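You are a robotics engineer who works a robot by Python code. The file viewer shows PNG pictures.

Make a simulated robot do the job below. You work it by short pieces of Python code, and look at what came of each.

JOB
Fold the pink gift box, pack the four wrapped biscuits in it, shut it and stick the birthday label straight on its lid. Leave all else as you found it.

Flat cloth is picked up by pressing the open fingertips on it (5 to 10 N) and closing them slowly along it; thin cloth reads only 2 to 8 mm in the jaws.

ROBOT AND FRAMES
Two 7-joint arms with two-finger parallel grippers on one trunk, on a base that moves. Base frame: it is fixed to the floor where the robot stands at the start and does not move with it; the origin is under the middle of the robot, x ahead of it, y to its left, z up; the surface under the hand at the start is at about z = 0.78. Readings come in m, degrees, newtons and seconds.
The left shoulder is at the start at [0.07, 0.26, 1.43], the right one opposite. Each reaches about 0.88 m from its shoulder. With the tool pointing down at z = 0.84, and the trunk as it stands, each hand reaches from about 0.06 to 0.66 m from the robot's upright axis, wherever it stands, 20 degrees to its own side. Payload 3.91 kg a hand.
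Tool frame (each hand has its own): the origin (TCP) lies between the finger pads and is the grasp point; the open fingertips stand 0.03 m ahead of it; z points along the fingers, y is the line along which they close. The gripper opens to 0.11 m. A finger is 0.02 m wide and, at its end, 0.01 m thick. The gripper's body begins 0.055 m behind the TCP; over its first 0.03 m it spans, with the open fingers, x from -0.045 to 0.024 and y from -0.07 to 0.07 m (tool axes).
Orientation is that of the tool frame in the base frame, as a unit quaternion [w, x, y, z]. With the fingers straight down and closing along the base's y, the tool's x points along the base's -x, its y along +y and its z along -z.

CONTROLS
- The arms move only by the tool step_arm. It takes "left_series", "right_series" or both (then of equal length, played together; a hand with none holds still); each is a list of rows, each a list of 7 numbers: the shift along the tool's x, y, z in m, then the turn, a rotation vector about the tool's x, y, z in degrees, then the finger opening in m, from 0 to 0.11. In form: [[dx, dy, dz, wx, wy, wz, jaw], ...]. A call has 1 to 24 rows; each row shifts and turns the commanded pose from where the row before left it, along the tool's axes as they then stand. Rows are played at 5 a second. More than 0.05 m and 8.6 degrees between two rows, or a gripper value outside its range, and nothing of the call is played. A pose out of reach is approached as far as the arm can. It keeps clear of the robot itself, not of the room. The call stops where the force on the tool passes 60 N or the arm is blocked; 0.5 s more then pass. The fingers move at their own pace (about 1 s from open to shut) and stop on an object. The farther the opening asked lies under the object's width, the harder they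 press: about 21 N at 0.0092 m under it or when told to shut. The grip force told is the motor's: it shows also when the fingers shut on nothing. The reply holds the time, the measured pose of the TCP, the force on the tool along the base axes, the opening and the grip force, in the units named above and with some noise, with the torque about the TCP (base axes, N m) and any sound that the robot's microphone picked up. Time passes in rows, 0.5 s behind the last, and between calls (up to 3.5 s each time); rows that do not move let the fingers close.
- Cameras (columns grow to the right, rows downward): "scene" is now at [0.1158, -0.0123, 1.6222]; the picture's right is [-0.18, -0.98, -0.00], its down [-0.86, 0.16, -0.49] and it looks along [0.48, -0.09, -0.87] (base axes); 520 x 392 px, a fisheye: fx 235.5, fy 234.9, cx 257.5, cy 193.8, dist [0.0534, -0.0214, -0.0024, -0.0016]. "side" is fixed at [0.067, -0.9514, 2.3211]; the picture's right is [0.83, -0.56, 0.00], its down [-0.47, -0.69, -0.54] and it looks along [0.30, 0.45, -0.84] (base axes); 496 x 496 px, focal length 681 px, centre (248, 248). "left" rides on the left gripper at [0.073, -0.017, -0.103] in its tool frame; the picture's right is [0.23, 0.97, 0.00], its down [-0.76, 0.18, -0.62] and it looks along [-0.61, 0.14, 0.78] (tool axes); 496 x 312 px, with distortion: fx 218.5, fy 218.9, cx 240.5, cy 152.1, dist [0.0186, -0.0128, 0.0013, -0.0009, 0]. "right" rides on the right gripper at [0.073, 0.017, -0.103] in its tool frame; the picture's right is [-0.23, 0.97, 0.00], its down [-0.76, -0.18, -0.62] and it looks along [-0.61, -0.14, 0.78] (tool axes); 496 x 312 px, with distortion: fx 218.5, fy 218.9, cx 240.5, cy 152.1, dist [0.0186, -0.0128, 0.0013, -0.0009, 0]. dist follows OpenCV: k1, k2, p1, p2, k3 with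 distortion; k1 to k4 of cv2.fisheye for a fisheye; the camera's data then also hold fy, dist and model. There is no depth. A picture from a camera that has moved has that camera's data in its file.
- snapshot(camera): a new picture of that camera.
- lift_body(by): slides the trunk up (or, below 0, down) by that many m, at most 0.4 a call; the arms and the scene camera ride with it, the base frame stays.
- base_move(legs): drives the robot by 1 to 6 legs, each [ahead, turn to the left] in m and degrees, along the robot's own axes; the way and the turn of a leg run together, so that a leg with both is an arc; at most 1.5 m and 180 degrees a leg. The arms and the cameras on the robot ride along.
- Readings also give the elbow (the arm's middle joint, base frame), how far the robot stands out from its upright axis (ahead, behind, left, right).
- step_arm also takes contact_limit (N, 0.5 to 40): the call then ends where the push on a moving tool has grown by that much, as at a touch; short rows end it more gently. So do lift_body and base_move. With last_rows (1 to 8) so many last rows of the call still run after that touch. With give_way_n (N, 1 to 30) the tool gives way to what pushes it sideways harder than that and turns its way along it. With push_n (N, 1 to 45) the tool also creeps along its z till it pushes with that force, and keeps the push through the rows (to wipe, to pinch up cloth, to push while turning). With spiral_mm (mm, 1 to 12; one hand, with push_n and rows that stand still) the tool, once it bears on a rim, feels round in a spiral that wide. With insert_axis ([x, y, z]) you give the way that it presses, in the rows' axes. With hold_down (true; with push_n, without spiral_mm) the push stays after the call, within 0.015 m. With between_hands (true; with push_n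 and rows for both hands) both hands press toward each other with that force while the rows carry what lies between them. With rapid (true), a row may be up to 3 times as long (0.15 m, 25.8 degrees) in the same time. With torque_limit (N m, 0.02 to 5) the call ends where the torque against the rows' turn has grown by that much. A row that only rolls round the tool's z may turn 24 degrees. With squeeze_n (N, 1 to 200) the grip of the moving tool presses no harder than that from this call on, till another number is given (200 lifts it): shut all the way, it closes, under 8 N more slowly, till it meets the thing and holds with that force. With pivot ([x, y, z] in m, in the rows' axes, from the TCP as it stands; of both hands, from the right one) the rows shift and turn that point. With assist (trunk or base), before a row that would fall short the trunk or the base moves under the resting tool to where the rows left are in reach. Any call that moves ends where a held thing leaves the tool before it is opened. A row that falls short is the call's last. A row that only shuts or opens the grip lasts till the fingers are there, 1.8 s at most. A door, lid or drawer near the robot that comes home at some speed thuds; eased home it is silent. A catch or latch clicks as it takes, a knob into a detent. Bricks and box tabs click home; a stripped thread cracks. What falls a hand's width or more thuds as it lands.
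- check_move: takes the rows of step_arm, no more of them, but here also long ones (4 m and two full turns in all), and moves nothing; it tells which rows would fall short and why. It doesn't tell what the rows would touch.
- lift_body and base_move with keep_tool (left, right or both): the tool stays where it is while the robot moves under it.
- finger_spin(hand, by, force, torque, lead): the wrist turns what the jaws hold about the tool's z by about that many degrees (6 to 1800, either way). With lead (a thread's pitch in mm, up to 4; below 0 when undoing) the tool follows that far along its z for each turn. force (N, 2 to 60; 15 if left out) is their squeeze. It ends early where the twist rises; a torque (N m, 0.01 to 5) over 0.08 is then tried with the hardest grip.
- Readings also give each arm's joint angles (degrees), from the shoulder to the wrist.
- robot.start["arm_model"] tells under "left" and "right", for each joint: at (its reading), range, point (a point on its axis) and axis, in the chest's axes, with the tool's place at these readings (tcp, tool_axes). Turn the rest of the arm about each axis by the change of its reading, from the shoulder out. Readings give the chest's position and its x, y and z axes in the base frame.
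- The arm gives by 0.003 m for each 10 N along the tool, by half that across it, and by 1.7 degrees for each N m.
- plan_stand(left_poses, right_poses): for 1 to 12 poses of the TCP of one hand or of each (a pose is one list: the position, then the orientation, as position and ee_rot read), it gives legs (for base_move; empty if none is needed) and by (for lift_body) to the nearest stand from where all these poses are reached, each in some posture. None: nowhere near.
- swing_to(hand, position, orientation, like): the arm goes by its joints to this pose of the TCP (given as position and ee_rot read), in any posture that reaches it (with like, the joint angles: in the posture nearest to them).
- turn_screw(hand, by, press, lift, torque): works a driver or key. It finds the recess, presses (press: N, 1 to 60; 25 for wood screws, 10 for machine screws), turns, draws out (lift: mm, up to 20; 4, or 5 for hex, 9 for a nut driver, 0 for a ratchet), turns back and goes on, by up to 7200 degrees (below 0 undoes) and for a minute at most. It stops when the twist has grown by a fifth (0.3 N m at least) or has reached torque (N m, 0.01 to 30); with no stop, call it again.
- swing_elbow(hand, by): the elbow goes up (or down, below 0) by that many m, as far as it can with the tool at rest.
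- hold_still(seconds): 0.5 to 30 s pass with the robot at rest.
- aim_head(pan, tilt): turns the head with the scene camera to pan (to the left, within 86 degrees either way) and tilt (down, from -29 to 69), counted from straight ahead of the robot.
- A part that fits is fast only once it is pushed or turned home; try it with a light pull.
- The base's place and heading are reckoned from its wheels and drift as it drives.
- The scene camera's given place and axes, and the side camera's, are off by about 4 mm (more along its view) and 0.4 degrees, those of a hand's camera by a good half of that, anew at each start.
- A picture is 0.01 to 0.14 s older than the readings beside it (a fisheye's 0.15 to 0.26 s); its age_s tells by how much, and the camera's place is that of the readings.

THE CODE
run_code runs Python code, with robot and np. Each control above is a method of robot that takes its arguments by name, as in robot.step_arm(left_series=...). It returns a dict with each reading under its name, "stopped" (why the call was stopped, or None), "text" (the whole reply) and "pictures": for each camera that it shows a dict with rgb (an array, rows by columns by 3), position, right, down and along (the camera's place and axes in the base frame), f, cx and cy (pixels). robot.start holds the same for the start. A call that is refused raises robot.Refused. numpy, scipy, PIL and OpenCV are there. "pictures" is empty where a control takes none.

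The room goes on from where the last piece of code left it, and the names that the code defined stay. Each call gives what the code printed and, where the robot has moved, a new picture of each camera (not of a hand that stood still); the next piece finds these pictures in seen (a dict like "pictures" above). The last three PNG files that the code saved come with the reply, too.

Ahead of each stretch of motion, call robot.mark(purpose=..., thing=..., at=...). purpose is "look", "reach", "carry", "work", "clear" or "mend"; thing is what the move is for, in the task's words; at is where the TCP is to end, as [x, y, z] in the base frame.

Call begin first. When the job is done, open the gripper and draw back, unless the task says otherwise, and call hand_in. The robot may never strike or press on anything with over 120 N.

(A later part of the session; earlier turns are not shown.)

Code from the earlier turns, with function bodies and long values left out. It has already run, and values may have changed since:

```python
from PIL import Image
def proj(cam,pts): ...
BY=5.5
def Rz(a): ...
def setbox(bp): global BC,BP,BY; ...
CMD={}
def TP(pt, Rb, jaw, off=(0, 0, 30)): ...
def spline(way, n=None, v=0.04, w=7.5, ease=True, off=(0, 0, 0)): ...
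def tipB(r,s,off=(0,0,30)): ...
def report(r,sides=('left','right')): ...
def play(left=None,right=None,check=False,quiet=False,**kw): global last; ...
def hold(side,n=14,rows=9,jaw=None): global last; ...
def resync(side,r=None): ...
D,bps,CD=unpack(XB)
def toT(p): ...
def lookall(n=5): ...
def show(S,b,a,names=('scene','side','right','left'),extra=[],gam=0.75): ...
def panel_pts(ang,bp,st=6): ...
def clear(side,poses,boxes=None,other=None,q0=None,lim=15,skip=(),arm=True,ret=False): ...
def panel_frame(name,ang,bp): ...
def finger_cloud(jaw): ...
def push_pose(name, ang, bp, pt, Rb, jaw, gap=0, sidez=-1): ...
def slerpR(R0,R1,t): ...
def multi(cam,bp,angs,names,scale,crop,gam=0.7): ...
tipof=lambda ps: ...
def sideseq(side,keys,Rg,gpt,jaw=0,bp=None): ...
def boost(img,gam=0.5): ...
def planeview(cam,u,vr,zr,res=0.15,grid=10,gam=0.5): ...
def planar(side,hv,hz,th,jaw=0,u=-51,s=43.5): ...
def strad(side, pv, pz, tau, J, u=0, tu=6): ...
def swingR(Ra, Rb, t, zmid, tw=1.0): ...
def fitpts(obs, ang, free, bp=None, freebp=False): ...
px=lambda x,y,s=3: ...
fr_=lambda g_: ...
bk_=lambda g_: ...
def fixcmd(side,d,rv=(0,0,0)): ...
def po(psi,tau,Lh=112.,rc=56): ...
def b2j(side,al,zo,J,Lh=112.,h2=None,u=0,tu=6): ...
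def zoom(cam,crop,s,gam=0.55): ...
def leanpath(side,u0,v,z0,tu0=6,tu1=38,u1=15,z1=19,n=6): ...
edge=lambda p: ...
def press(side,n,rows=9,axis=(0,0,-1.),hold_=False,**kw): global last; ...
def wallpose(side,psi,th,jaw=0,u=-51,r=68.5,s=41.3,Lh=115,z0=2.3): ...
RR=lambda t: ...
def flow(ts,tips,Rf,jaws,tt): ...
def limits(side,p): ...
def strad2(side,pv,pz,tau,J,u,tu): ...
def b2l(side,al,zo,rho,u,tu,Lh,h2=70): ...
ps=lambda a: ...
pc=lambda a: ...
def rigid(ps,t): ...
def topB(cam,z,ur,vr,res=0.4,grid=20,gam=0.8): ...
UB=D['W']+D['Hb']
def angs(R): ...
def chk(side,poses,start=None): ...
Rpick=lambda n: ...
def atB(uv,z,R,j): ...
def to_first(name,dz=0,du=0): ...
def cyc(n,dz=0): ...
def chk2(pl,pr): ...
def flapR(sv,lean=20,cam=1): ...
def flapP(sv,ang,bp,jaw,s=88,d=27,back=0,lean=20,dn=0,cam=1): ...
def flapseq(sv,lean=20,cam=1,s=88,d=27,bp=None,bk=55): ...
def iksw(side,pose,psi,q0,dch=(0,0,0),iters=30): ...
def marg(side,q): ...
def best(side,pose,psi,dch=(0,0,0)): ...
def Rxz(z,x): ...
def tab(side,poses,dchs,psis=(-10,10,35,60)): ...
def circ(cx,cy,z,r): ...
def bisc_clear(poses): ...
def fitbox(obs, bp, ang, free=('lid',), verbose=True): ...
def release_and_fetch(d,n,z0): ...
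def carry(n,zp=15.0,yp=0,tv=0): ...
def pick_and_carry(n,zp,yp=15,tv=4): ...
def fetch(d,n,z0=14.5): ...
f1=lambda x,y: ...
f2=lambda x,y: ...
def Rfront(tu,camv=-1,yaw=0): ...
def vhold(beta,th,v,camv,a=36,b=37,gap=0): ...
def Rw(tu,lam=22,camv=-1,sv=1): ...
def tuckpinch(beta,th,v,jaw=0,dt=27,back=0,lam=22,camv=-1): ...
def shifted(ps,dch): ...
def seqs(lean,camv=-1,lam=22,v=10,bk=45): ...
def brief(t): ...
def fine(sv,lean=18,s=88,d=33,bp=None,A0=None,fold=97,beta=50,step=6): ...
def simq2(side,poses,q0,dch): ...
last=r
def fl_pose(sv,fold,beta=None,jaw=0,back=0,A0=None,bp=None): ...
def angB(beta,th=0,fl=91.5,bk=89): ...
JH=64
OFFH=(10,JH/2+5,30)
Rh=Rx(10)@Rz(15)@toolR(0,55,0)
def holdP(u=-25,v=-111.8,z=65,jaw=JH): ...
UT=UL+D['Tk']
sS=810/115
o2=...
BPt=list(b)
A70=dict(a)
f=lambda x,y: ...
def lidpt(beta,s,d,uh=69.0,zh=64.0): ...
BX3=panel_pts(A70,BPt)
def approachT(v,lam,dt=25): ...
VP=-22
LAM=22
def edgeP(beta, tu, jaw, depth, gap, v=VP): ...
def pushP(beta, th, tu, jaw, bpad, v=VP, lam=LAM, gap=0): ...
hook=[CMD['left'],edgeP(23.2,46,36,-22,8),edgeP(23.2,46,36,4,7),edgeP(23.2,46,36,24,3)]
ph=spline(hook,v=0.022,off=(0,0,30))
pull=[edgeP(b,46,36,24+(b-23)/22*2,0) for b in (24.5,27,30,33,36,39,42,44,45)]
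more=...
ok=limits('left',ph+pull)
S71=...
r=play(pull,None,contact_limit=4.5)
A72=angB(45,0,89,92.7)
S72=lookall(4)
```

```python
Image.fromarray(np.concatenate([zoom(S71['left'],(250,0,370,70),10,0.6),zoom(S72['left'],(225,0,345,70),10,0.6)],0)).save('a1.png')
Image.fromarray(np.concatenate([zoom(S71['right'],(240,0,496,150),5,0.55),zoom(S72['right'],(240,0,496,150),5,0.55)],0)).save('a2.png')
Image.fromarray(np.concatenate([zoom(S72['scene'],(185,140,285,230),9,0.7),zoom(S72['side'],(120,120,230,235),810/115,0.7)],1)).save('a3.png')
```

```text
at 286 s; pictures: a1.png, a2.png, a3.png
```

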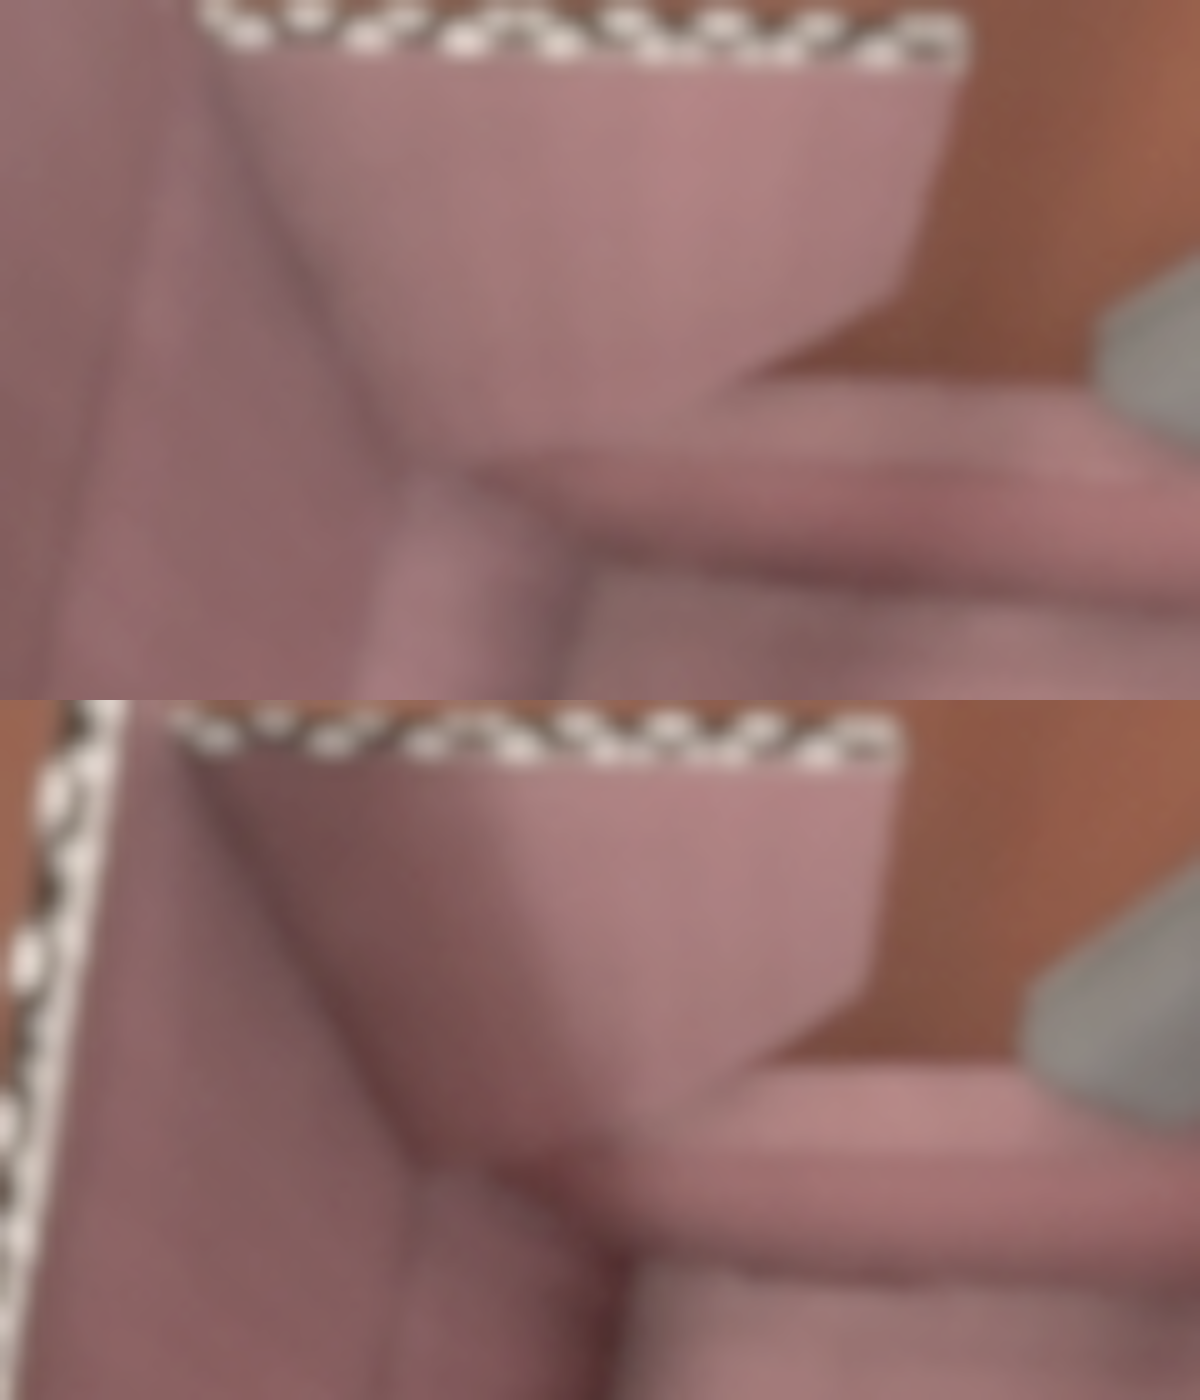

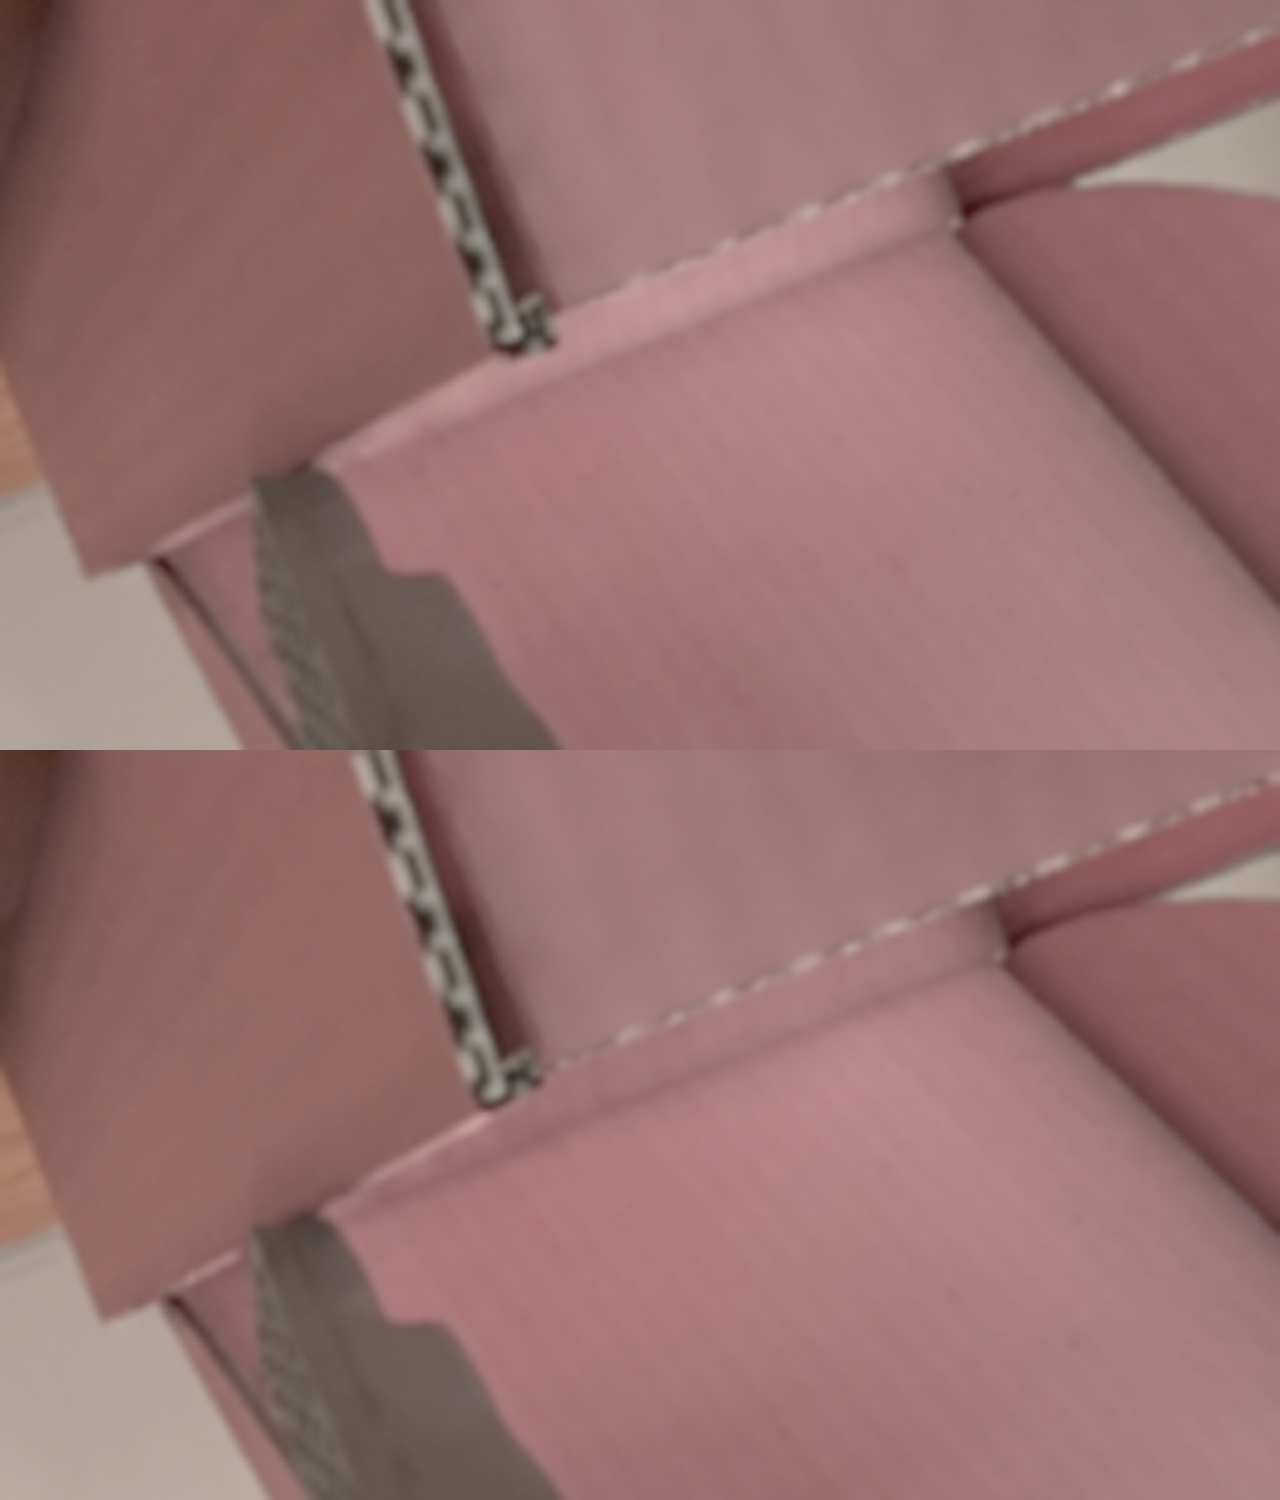

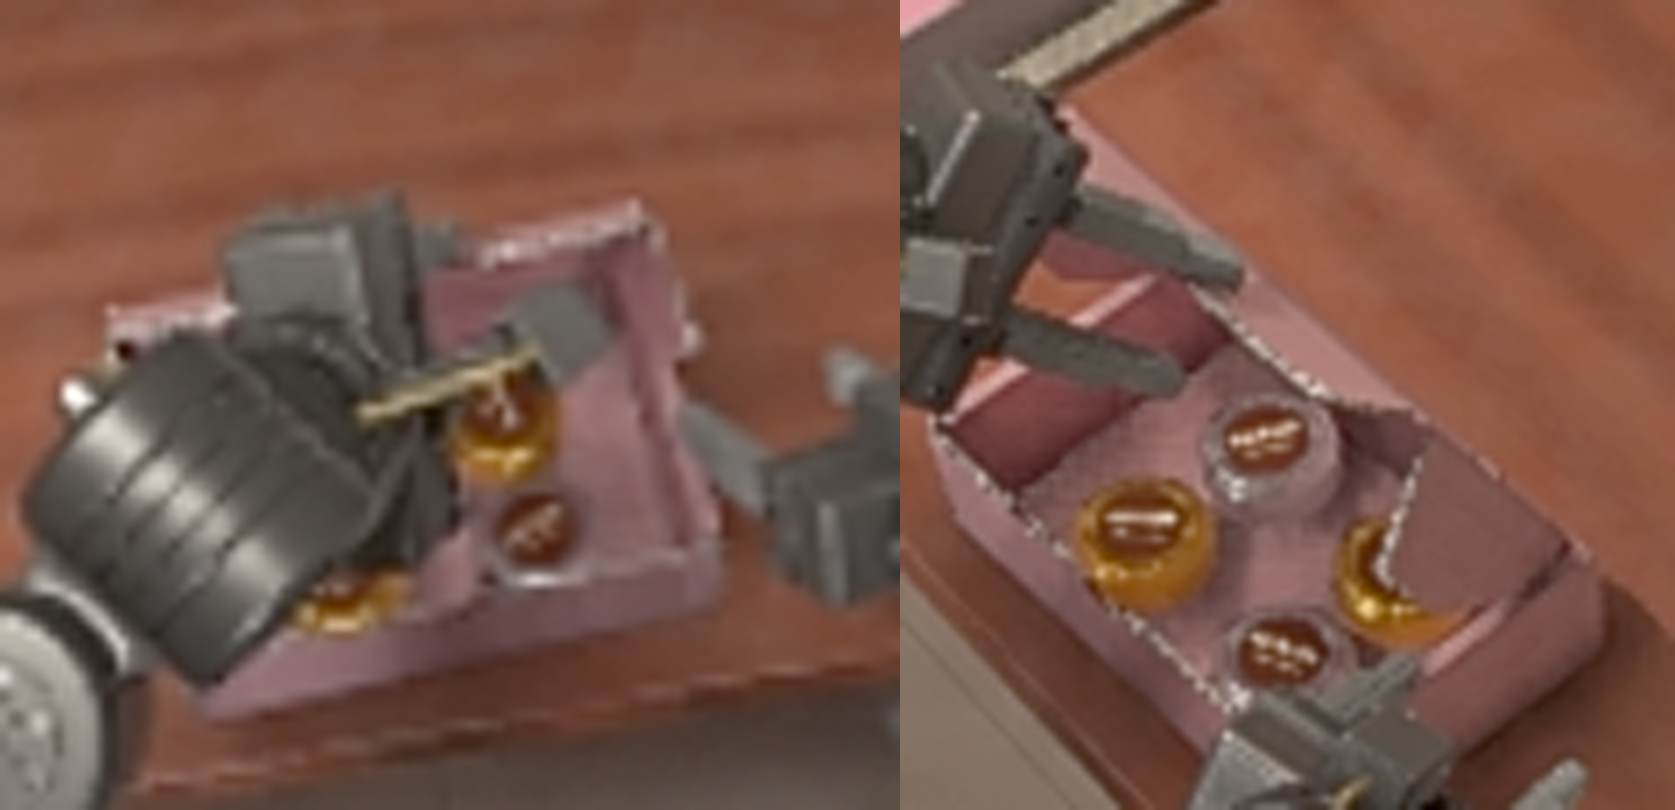

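```python
A=S71['left'];f=lambda x,y:px(x,y,10)+[250,0]
p1=[(A,'dustR',(D['d1'],-D['Df']),f(965,42)),(A,'dustR',(195,-D['Df']),f(898,290)),(A,'dustR',(D['d0'],-102.5,1.5),f(208,30)),(A,'lid',(UB,-102.5,1.5),f(410,475)),(A,None,(70.5,-105,3),f(590,560)),(A,None,(-76.3,-110,63),px(1292,137))]
b1,a1=fitbox(p1+o2[:0]+[(S71['right'],'lid',(UB,102.5,1.5),px(955,230,5)+[240,0]),(S71['right'],'lid',(UB,-102.5,1.5),px(155,560,5)+[240,0])],BPt,{**A70,'back':92},free=('lid','dustR'))
A=S72['left'];f=lambda x,y:px(x,y-700,10)+[225,0]
p2=[(A,'dustR',(D['d1'],-D['Df']),f(902,743)),(A,'dustR',(195,-D['Df']),f(866,990)),(A,'dustR',(D['d0'],-102.5,1.5),f(178,730)),(A,'lid',(UB,-102.5,1.5),f(425,1175)),(A,None,(70.5,-105,3),f(635,1255)),(A,None,(-76.3,-110,63),px(1192,128))]
p2+=[(S72['right'],'lid',(UB,102.5,1.5),px(1000,962-750,5)+[240,0]),(S72['right'],'lid',(UB,-102.5,1.5),px(170,1300-750,5)+[240,0])]
A=S72['side'];f=lambda x,y:px(x-900,y,sS)+[120,120]
p3=[(A,None,(-76,112,63),f(938,425)),(A,'dustR',(D['d1'],-D['Df']),f(1382,580)),(A,'dustR',(D['d0'],-102.5),f(1424,445)),(A,'dustL',(195,D['Df']),f(1058,278))]
b2,a2=fitbox(p2+p3,BPt,{**A70,'back':92,'lid':26},free=('lid','dustR','dustL'))
print('beta',a1['lid']+2,a2['lid']+2)
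for th in (10,15,20):
    Rp,oo,_=panel_frame('tuck',{**a2,'tuck':th},b2); print(th,np.round(proj(S72['left'],np.array([Rp@np.array([UT,v,0])/1000+oo for v in (-70,-20,20)]))*3))
show(S72,b2,{**a2,'tuck':15},names=('scene','side','right','left'))
```

```text
[0.5385 0.1191 0.7815 7.6682] {'lid': 21.1, 'dustR': 79.1} res [[0.3, 0.2], [-0.5, -0.3], [-0.1, 0.0], [-0.6, -0.4], [-0.5, 0.3], [0.8, 0.4], [-0.0, -0.8], [-1.8, -0.2]]
[0.5336 0.1202 0.7815 9.2565] {'lid': 25.6, 'dustR': 78.1, 'dustL': 79.4} res [[1.0, 0.1], [0.0, -0.4], [0.3, 0.2], [-0.5, -0.1], [-0.3, 0.9], [0.1, -0.2], [-0.1, -0.8], [-1.7, 0.1], [-1.4, -0.1], [-0.3, -0.8], [0.9, -2.1], [0.4, -0.3]]
beta 23.083041791009467 27.574932276043945
10 [[665.  59.]
 [618. 358.]
 [586. 557.]]
15 [[695.  65.]
 [645. 364.]
 [611. 561.]]
20 [[725.  73.]
 [671. 369.]
 [636. 565.]]
at 286 s; pictures: o_right.png, o_left.png, o_fix.png
```

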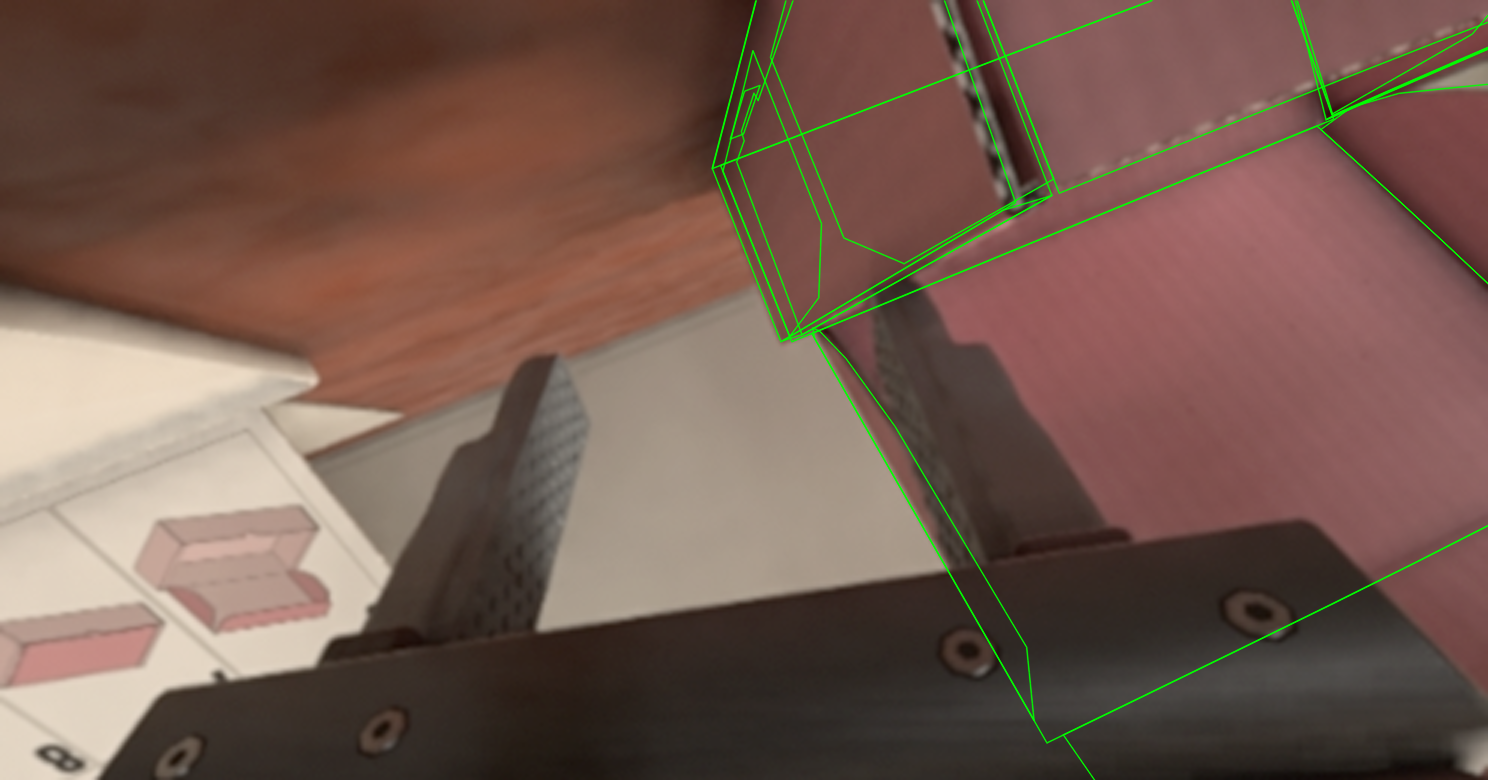

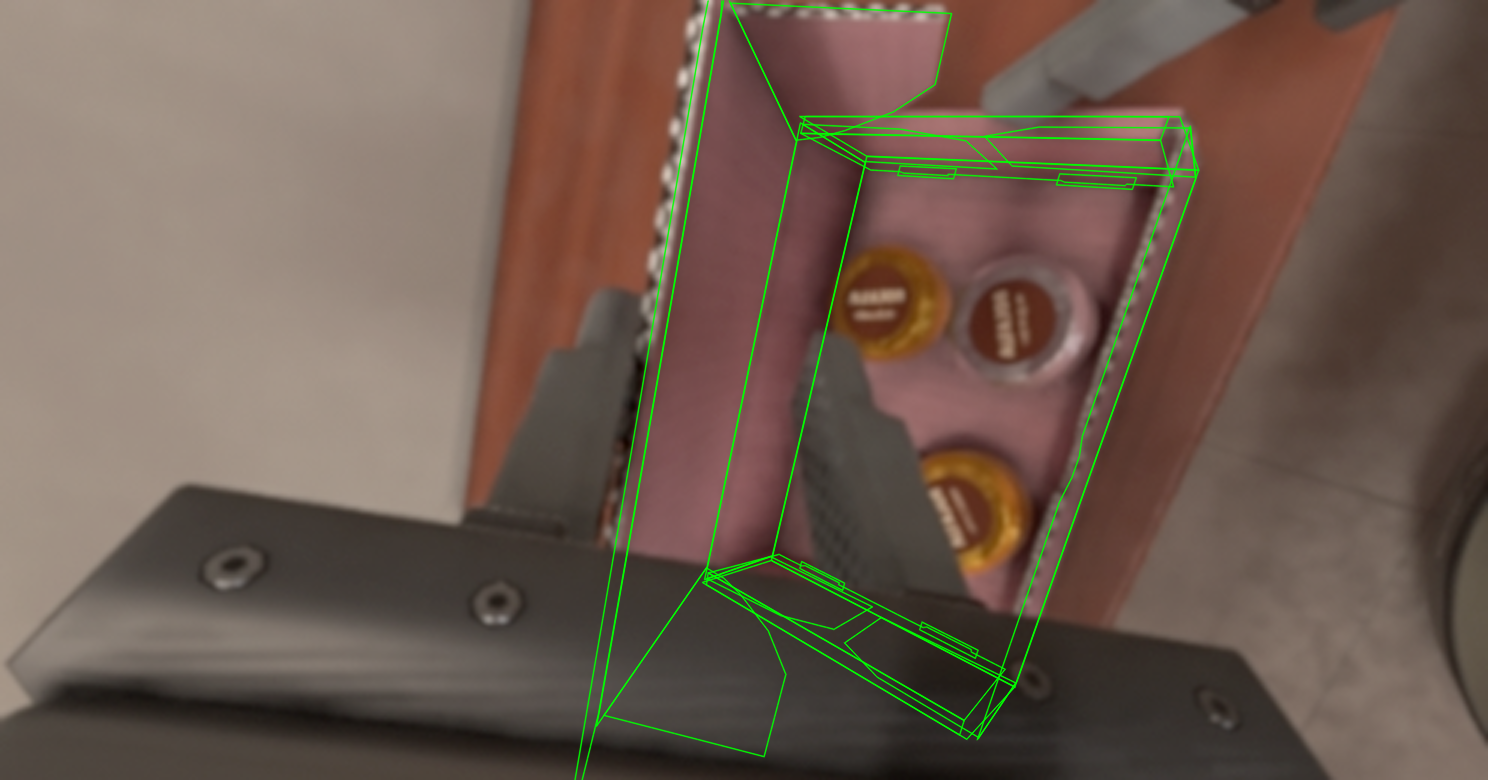

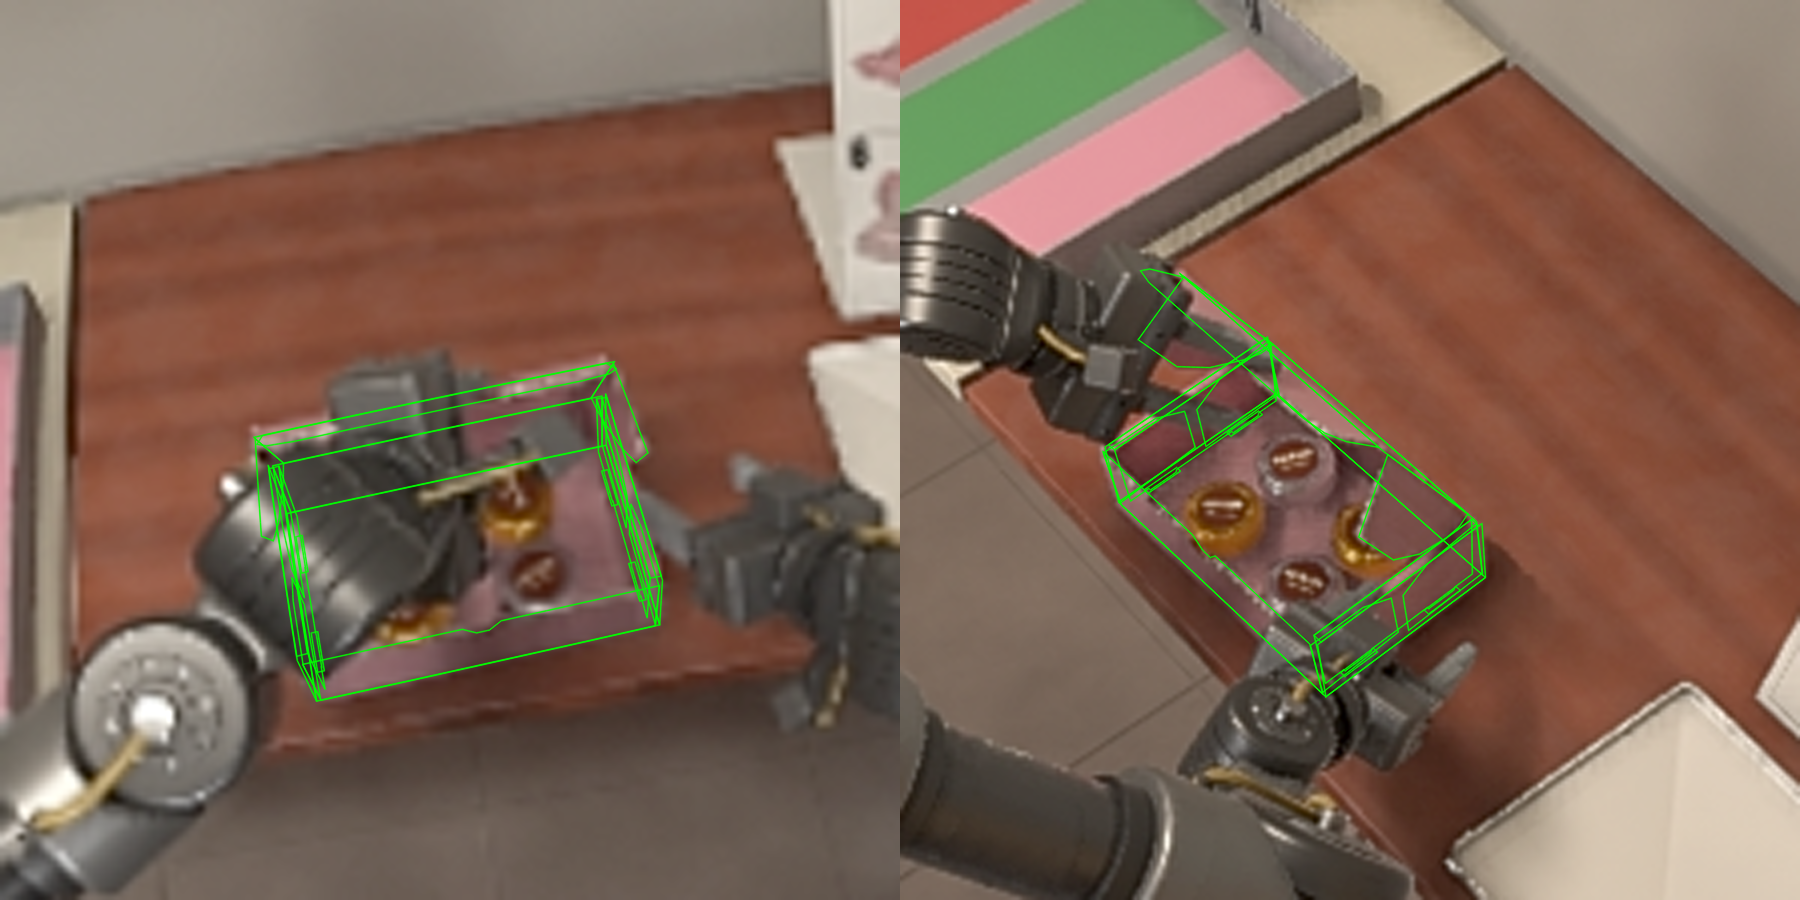

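```python
resync('left',last); pL0=CMD['left']; CMD['left']=(pL0[0],pL0[1],0.036)
BPt=list(b2); setbox(BPt); A72=dict(a2); report(last)
v0=tipof(CMD['left'])[1]
def lidpt(beta,s,d,uh=70.0,zh=64.0):
    b=np.radians(beta); return np.array([uh-s*np.sin(b)-d*np.cos(b),zh+s*np.cos(b)-d*np.sin(b)])
P1=tuckpinch(25.5,21,v0,0,dt=31); print(np.round(tipof(CMD['left']),1),np.round(tipof(P1),1))
mid=lambda a,b,t,j:(a[0]*(1-t)+b[0]*t,slerpR(a[1],b[1],t),j/1000)
cl=[mid(CMD['left'],P1,0.3,22),mid(CMD['left'],P1,0.7,8),P1,P1]
fo=[tuckpinch(25.5,t,v0,0,dt=31) for t in (24,29,35,41,47,52,55,56)]
ok=limits('left',cl+fo); r=play(cl+fo,None,check=True)
if ok and 'every row' in r['text']:
    robot.mark(purpose='work',thing='tuck flap of the pink gift box',at=[float(a) for a in fo[-1][0]])
    r=play(cl,None,squeeze_n=21)
    if 0.001<r['left_finger_gap']<0.006 and np.linalg.norm(r['left_wrist_force'])<9:
        r=play(fo,None)
    A73={**A72,'lid':23.5,'tuck':56}; S73=lookall(4); show(S73,BPt,A73,names=('scene','side','right','left'))
```

```text
t 286.3 stopped: stopped in row 5 (left hand): the force on the tool changed by as much as was asked; the commanded pose now lies on the row's line, as far along as the tool got
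  left tip [-25.2 -21.9 203. ] err [0. 0. 0.] [-0.1 -0.5  0.4] F [1.3 1.4 3.1] T [-0.03 -0.07  0.05] gap 0.0361 1.4 q [ 23  12 -57 102   6 -62 141]
  right tip [ -10.6 -148.6   65. ] err [ 0.1 -1.8  0.1] [-0.1  0.1  0.1] F [-1.2 -4.4 23. ] T [ 0.96 -0.22 -0.01] gap 0.0648 0.9 q [  43   31 -111   80   35  -29   82]
  > left joints allow a turn about the tool's z of: [360.0, -70.0]
  > stops so far: 1, the hardest at 81 N
  > stopped in row 5 (left hand): the force on the tool changed by as much as was asked; the commanded pose now lies on the row's line, as far along as the tool got
[-25.4 -22.  202.8] [-12.1 -22.  210.3]
left 12 rows, max step 0.006 m 6.0 deg
12 rows: every row is in reach
t 287.5 stopped: None
  left tip [-16.1 -23.6 213.6] err [-4.1 -1.4  3. ] [-0.2 -0.6 -0.2] F [-2.7  2.6  7.9] T [-0.15 -0.05 -0.09] gap 0.0023 21.3 q [ 24  11 -56 102   6 -63 141]
  right tip [ -10.5 -148.9   65. ] err [ 0.1 -1.9  0.1] [-0.2  0.1 -0.2] F [-0.1 -3.  23.1] T [ 0.94 -0.26 -0.03] gap 0.0648 1.1 q [  43   30 -111   80   35  -29   82]
  > left joints allow a turn about the tool's z of: [360.0, -70.0]
  > stops so far: 1, the hardest at 81 N
t 289.2 stopped: None
  left tip [-23.6 -21.8 194.1] err [-3.2  0.4  0.3] [-0.1 -0.4 -0.3] F [-5.7  3.2  6.6] T [-0.1  -0.19 -0.08] gap 0.0023 21.2 q [ 23  10 -85  84  56 -22 118]
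  right tip [ -10.5 -148.7   65. ] err [ 0.2 -2.   0. ] [0.  0.1 0. ] F [ 0.5 -3.3 22.8] T [ 0.95 -0.27  0.01] gap 0.0644 0.7 q [  43   30 -111   80   35  -29   82]
  > left joints allow a turn about the tool's z of: [310.0, -80.0]
  > stops so far: 1, the hardest at 81 N
at 290 s; pictures: scene, left, side, o_right.png, o_left.png, o_fix.png
```

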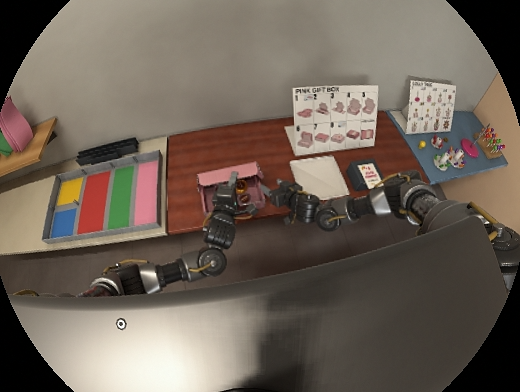

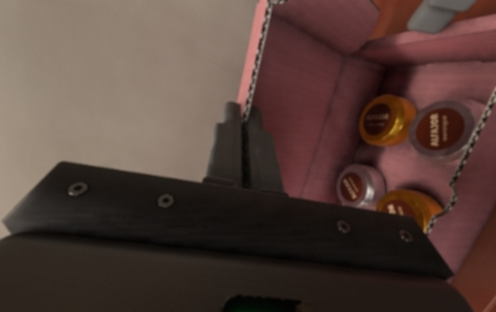

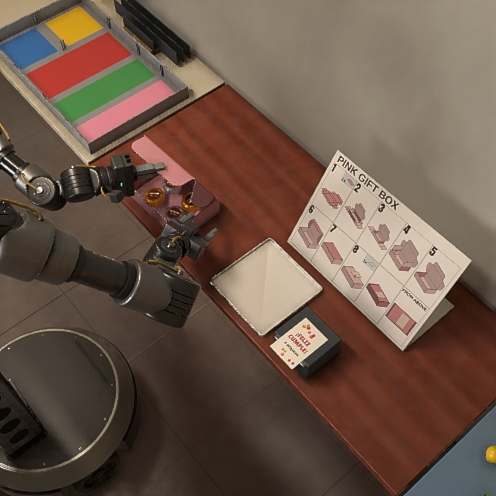

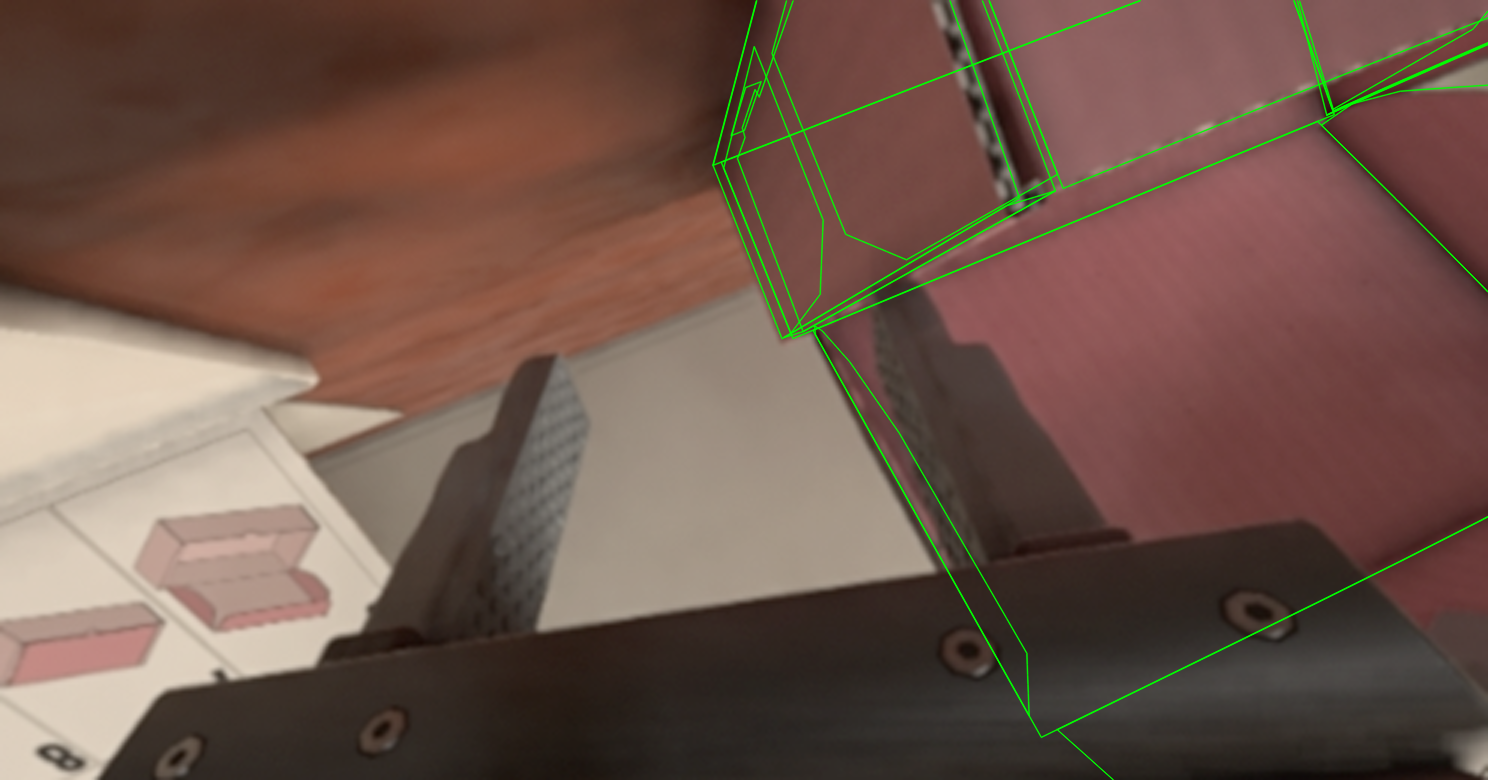

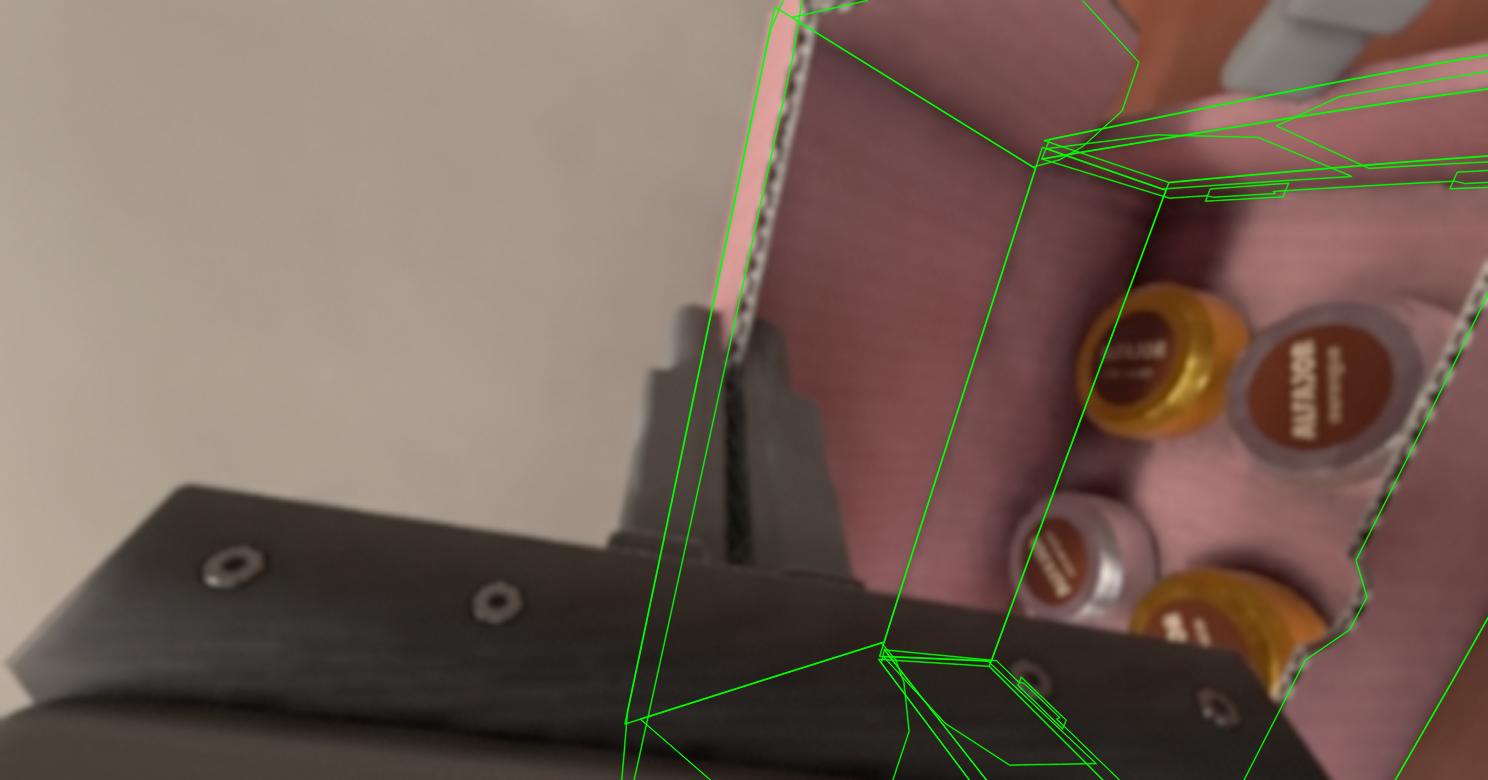

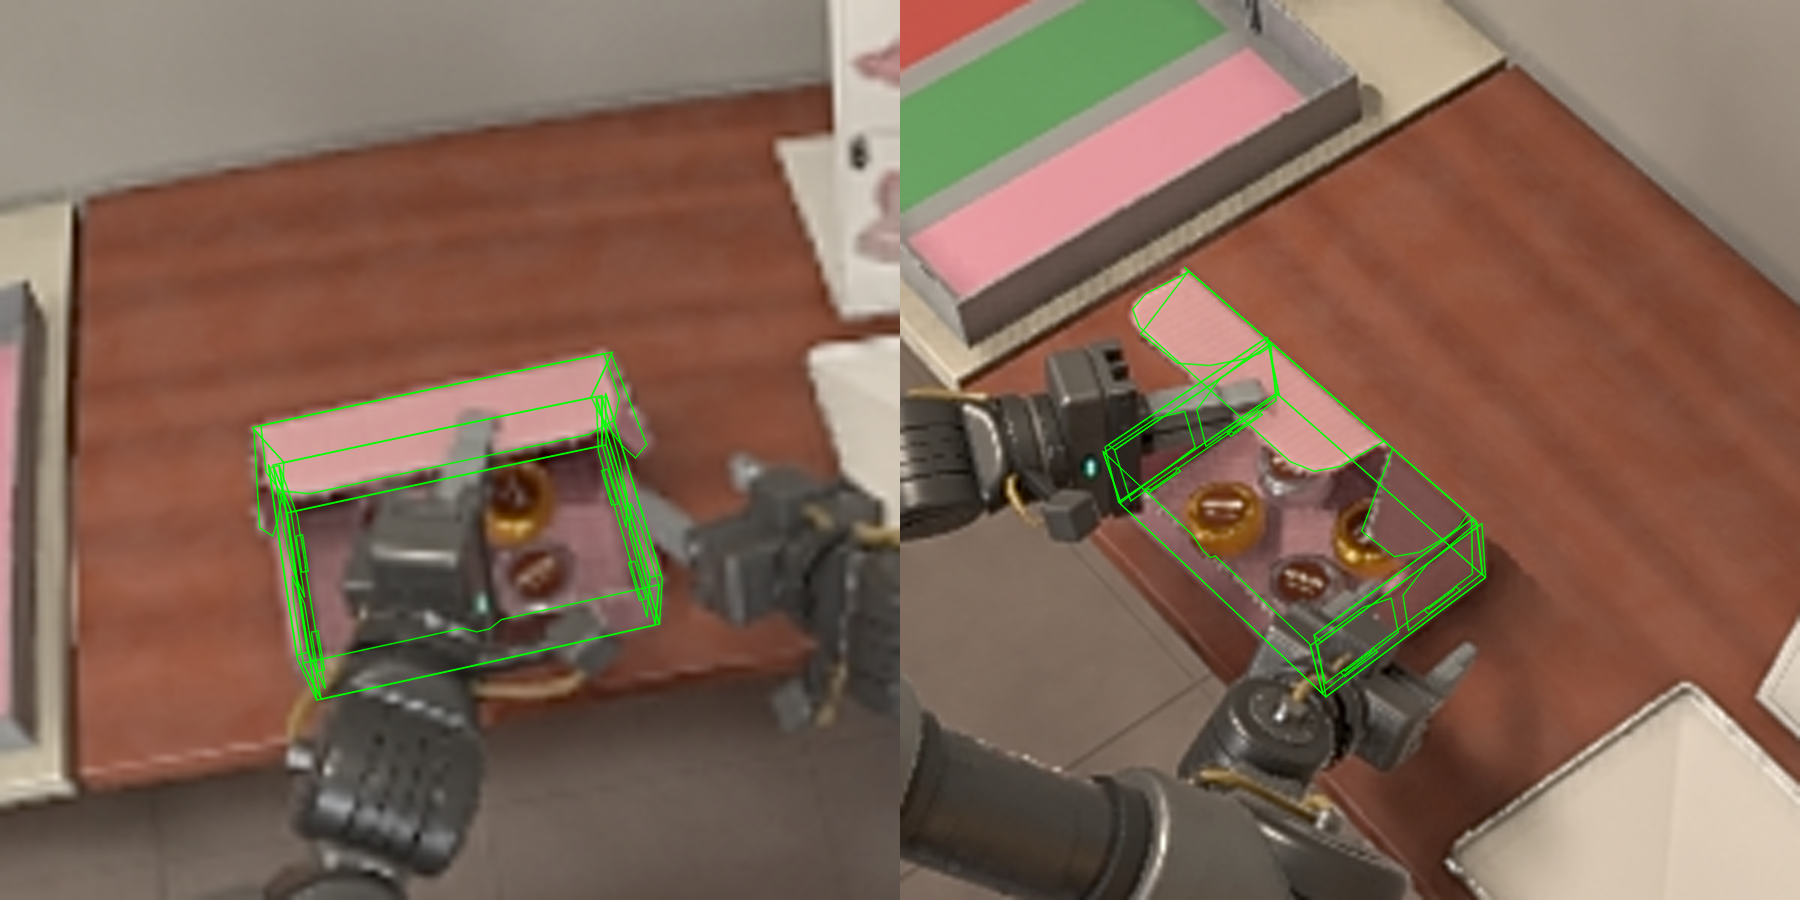

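```python
AR={**A72,'back':92,'lid':21,'tuck':28,'dustL':79,'dustR':78}
BXr=panel_pts(AR,BPt); BXr2={**BXr,'tuck2':panel_pts({**AR,'tuck':38},BPt)['tuck']}
LR,SR,DR=28,88,33
def rflap(A,jaw,back=0,bp=None): return flapP(-1,A,bp or BPt,jaw,SR,DR,back,LR)
def lflap(A,gap=0,bp=None):
    be=A['lid']+A['back']-90
    return push_pose('dustL',A,bp or BPt,(UB+90,102.5+35),Rw(be+24,30),0,gap)
def stA(beta,fl,th=28): return {**AR,'lid':beta-2,'dustL':fl,'dustR':fl,'tuck':th}
# left: ease the tuck back, let go, round the corner to the left flap
u1=[tuckpinch(25,50,v0,4,dt=31),tuckpinch(24.5,43,v0,10,dt=31),tuckpinch(24,36,v0,18,dt=32),tuckpinch(23.5,31,v0,20,dt=36)]
hv=lflap(AR,8); Rhv=Rz(-BY)@hv[1]
wl=[u1[-1],tuckpinch(23.5,30,v0,20,dt=36,back=38),TP((-58,75,226),slerpR(Rz(-BY)@u1[-1][1],Rhv,0.5),8),TP((-38,138,185),Rhv,0),hv]
pl=u1+spline(wl,v=0.032,off=(0,0,30),ease=(0,1))
# right: commanded orientation is the unloaded one
Rold=Rz(7.682)@Rh; pm=np.array(last['right_position']); CMD['right']=(pm+[0,0,-0.004],Rold,JH/1000)
Rr=Rz(-BY)@Rold; tr=tipof(CMD['right']); rd=rflap(AR,26,52); Rrd=Rz(-BY)@rd[1]
wr=[CMD['right'],TP(tr+[-4,0,20],Rr,JH),TP((-48,-128,125),slerpR(Rr,Rrd,0.6),40),rd]
pr=spline(wr,len(pl)-2,off=(0,0,30)); pr=[pr[0]]*0+pr
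ok=limits('left',pl) and limits('right',pr)
clear('left',pl[4:],BXr,other=pr[4:],lim=14,arm=False);clear('right',pr,BXr2,other=pl,lim=14,arm=False)
print(np.round([tipof(p) for p in pl]).tolist()); print(np.round([tipof(p) for p in pr]).tolist())
st=[stA(23,78),stA(23,96),stA(32,96),stA(42,96),stA(52,96)]
for A_ in st: clear('right',[rflap(A_,2)],{k:v for k,v in panel_pts(A_,BPt).items() if k!='dustR'},other=[lflap(A_)],lim=16,arm=False); clear('left',[lflap(A_)],{k:v for k,v in panel_pts(A_,BPt).items() if k!='dustL'},other=False,lim=16,arm=False)
print(brief(chk2(pl+[lflap(A_) for A_ in st],pr+[pr[-1]]*2+[rflap(A_,2) for A_ in st])))
r=play(pl,pr,check=True)
```

```text
left 14 rows, max step 0.035 m 7.5 deg
right 12 rows, max step 0.014 m 2.6 deg
left 10 rows; near: f+/dustL 9@9, f-/tuck 9@0, f-/dustL 10@9
right 12 rows; near: f+/stripR 1@0, f+/outR 1@0, f+/inR 4@0, f+/earfR 4@0, F+/stripR 11@0, F+/outR 12@0, F+/inR 13@0, F+/earfR 13@0
[[-18.0, -22.0, 198.0], [-16.0, -22.0, 202.0], [-14.0, -22.0, 207.0], [-15.0, -22.0, 212.0], [-38.0, -11.0, 232.0], [-51.0, 8.0, 233.0], [-58.0, 40.0, 230.0], [-58.0, 72.0, 227.0], [-52.0, 101.0, 217.0], [-44.0, 130.0, 200.0], [-36.0, 138.0, 181.0], [-19.0, 135.0, 159.0], [-2.0, 131.0, 143.0], [6.0, 129.0, 135.0]]
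[[-12.0, -150.0, 66.0], [-14.0, -149.0, 76.0], [-18.0, -148.0, 87.0], [-26.0, -145.0, 96.0], [-36.0, -139.0, 105.0], [-44.0, -134.0, 113.0], [-48.0, -129.0, 122.0], [-47.0, -125.0, 132.0], [-45.0, -122.0, 143.0], [-41.0, -118.0, 154.0], [-37.0, -115.0, 162.0], [-34.0, -114.0, 166.0]]
right 1 rows; near: body/tuck 16@0
left 1 rows; near: 
right 1 rows; near: body/tuck 7@0
left 1 rows; near: 
right 1 rows; near: body/tuck 7@0
left 1 rows; near: 
right 1 rows; near: body/tuck 7@0
left 1 rows; near: 
right 1 rows; near: body/tuck 7@0
left 1 rows; near: 
every row is in reach
14 rows: every row is in reach
at 290 s; pictures: scene, side
```

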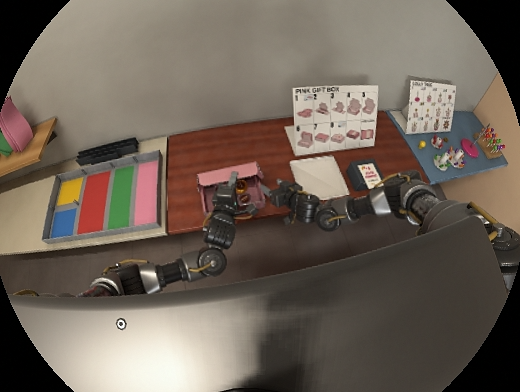

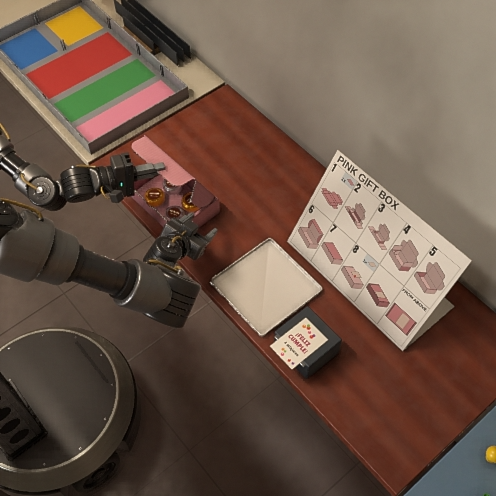

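```python
LR=30; rd=rflap(AR,26,52); Rrd=Rz(-BY)@rd[1]
wr=[CMD['right'],TP(tr+[-4,0,20],Rr,JH),TP((-48,-128,125),slerpR(Rr,Rrd,0.6),40),rd]
wl=[u1[-1],tuckpinch(23.5,30,v0,20,dt=36,back=38),TP((-58,75,226),slerpR(Rz(-BY)@u1[-1][1],Rhv,0.5),8),TP((-36,140,180),Rhv,0)]
pl=u1+spline(wl,9,off=(0,0,30),ease=(0,1)); pr=[CMD['right']]*3+spline(wr,10,off=(0,0,30))
ok=limits('left',pl) and limits('right',pr)
t=brief(chk2(pl+[lflap(A_) for A_ in st],pr+[rflap(A_,2) for A_ in st])); print(t)
r=play(pl,pr,check=True)
if ok and 'every row' in r['text'] and 'every row' in t:
    robot.mark(purpose='mend',thing='dust flaps of the pink gift box',at=[float(a) for a in pr[-1][0]])
    r=play(pl,pr)
    S74=lookall(5); show(S74,BPt,AR,names=('scene','side','right','left'))
```

```text
left 13 rows, max step 0.030 m 7.5 deg
right 13 rows, max step 0.017 m 3.0 deg
every row is in reach
13 rows: every row is in reach
t 293.2 stopped: None
  left tip [-35.4 139.3 177.2] err [ 0.6 -0.6 -2.8] [-0.  -0.1 -0.1] F [ 0.   0.2 -0.9] T [-0.01  0.   -0.01] gap 0.0 16.5 q [ 25  41 -62 110  -8 -37 167]
  right tip [ -38.7 -113.   157.6] err [-3.4  1.7 -6.8] [ 0.3 -0.  -0.1] F [-0.3  0.  -0.3] T [-0.01  0.   -0.02] gap 0.0263 0.2 q [  50   30 -110  105   36  -64   60]
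  > left joints allow a turn about the tool's z of: [360.0, -40.0]
  > right joints allow a turn about the tool's z of: [190.0, -290.0]
  > stops so far: 1, the hardest at 81 N
at 293 s; pictures: scene, right, left, side, o_right.png, o_left.png, o_fix.png
```

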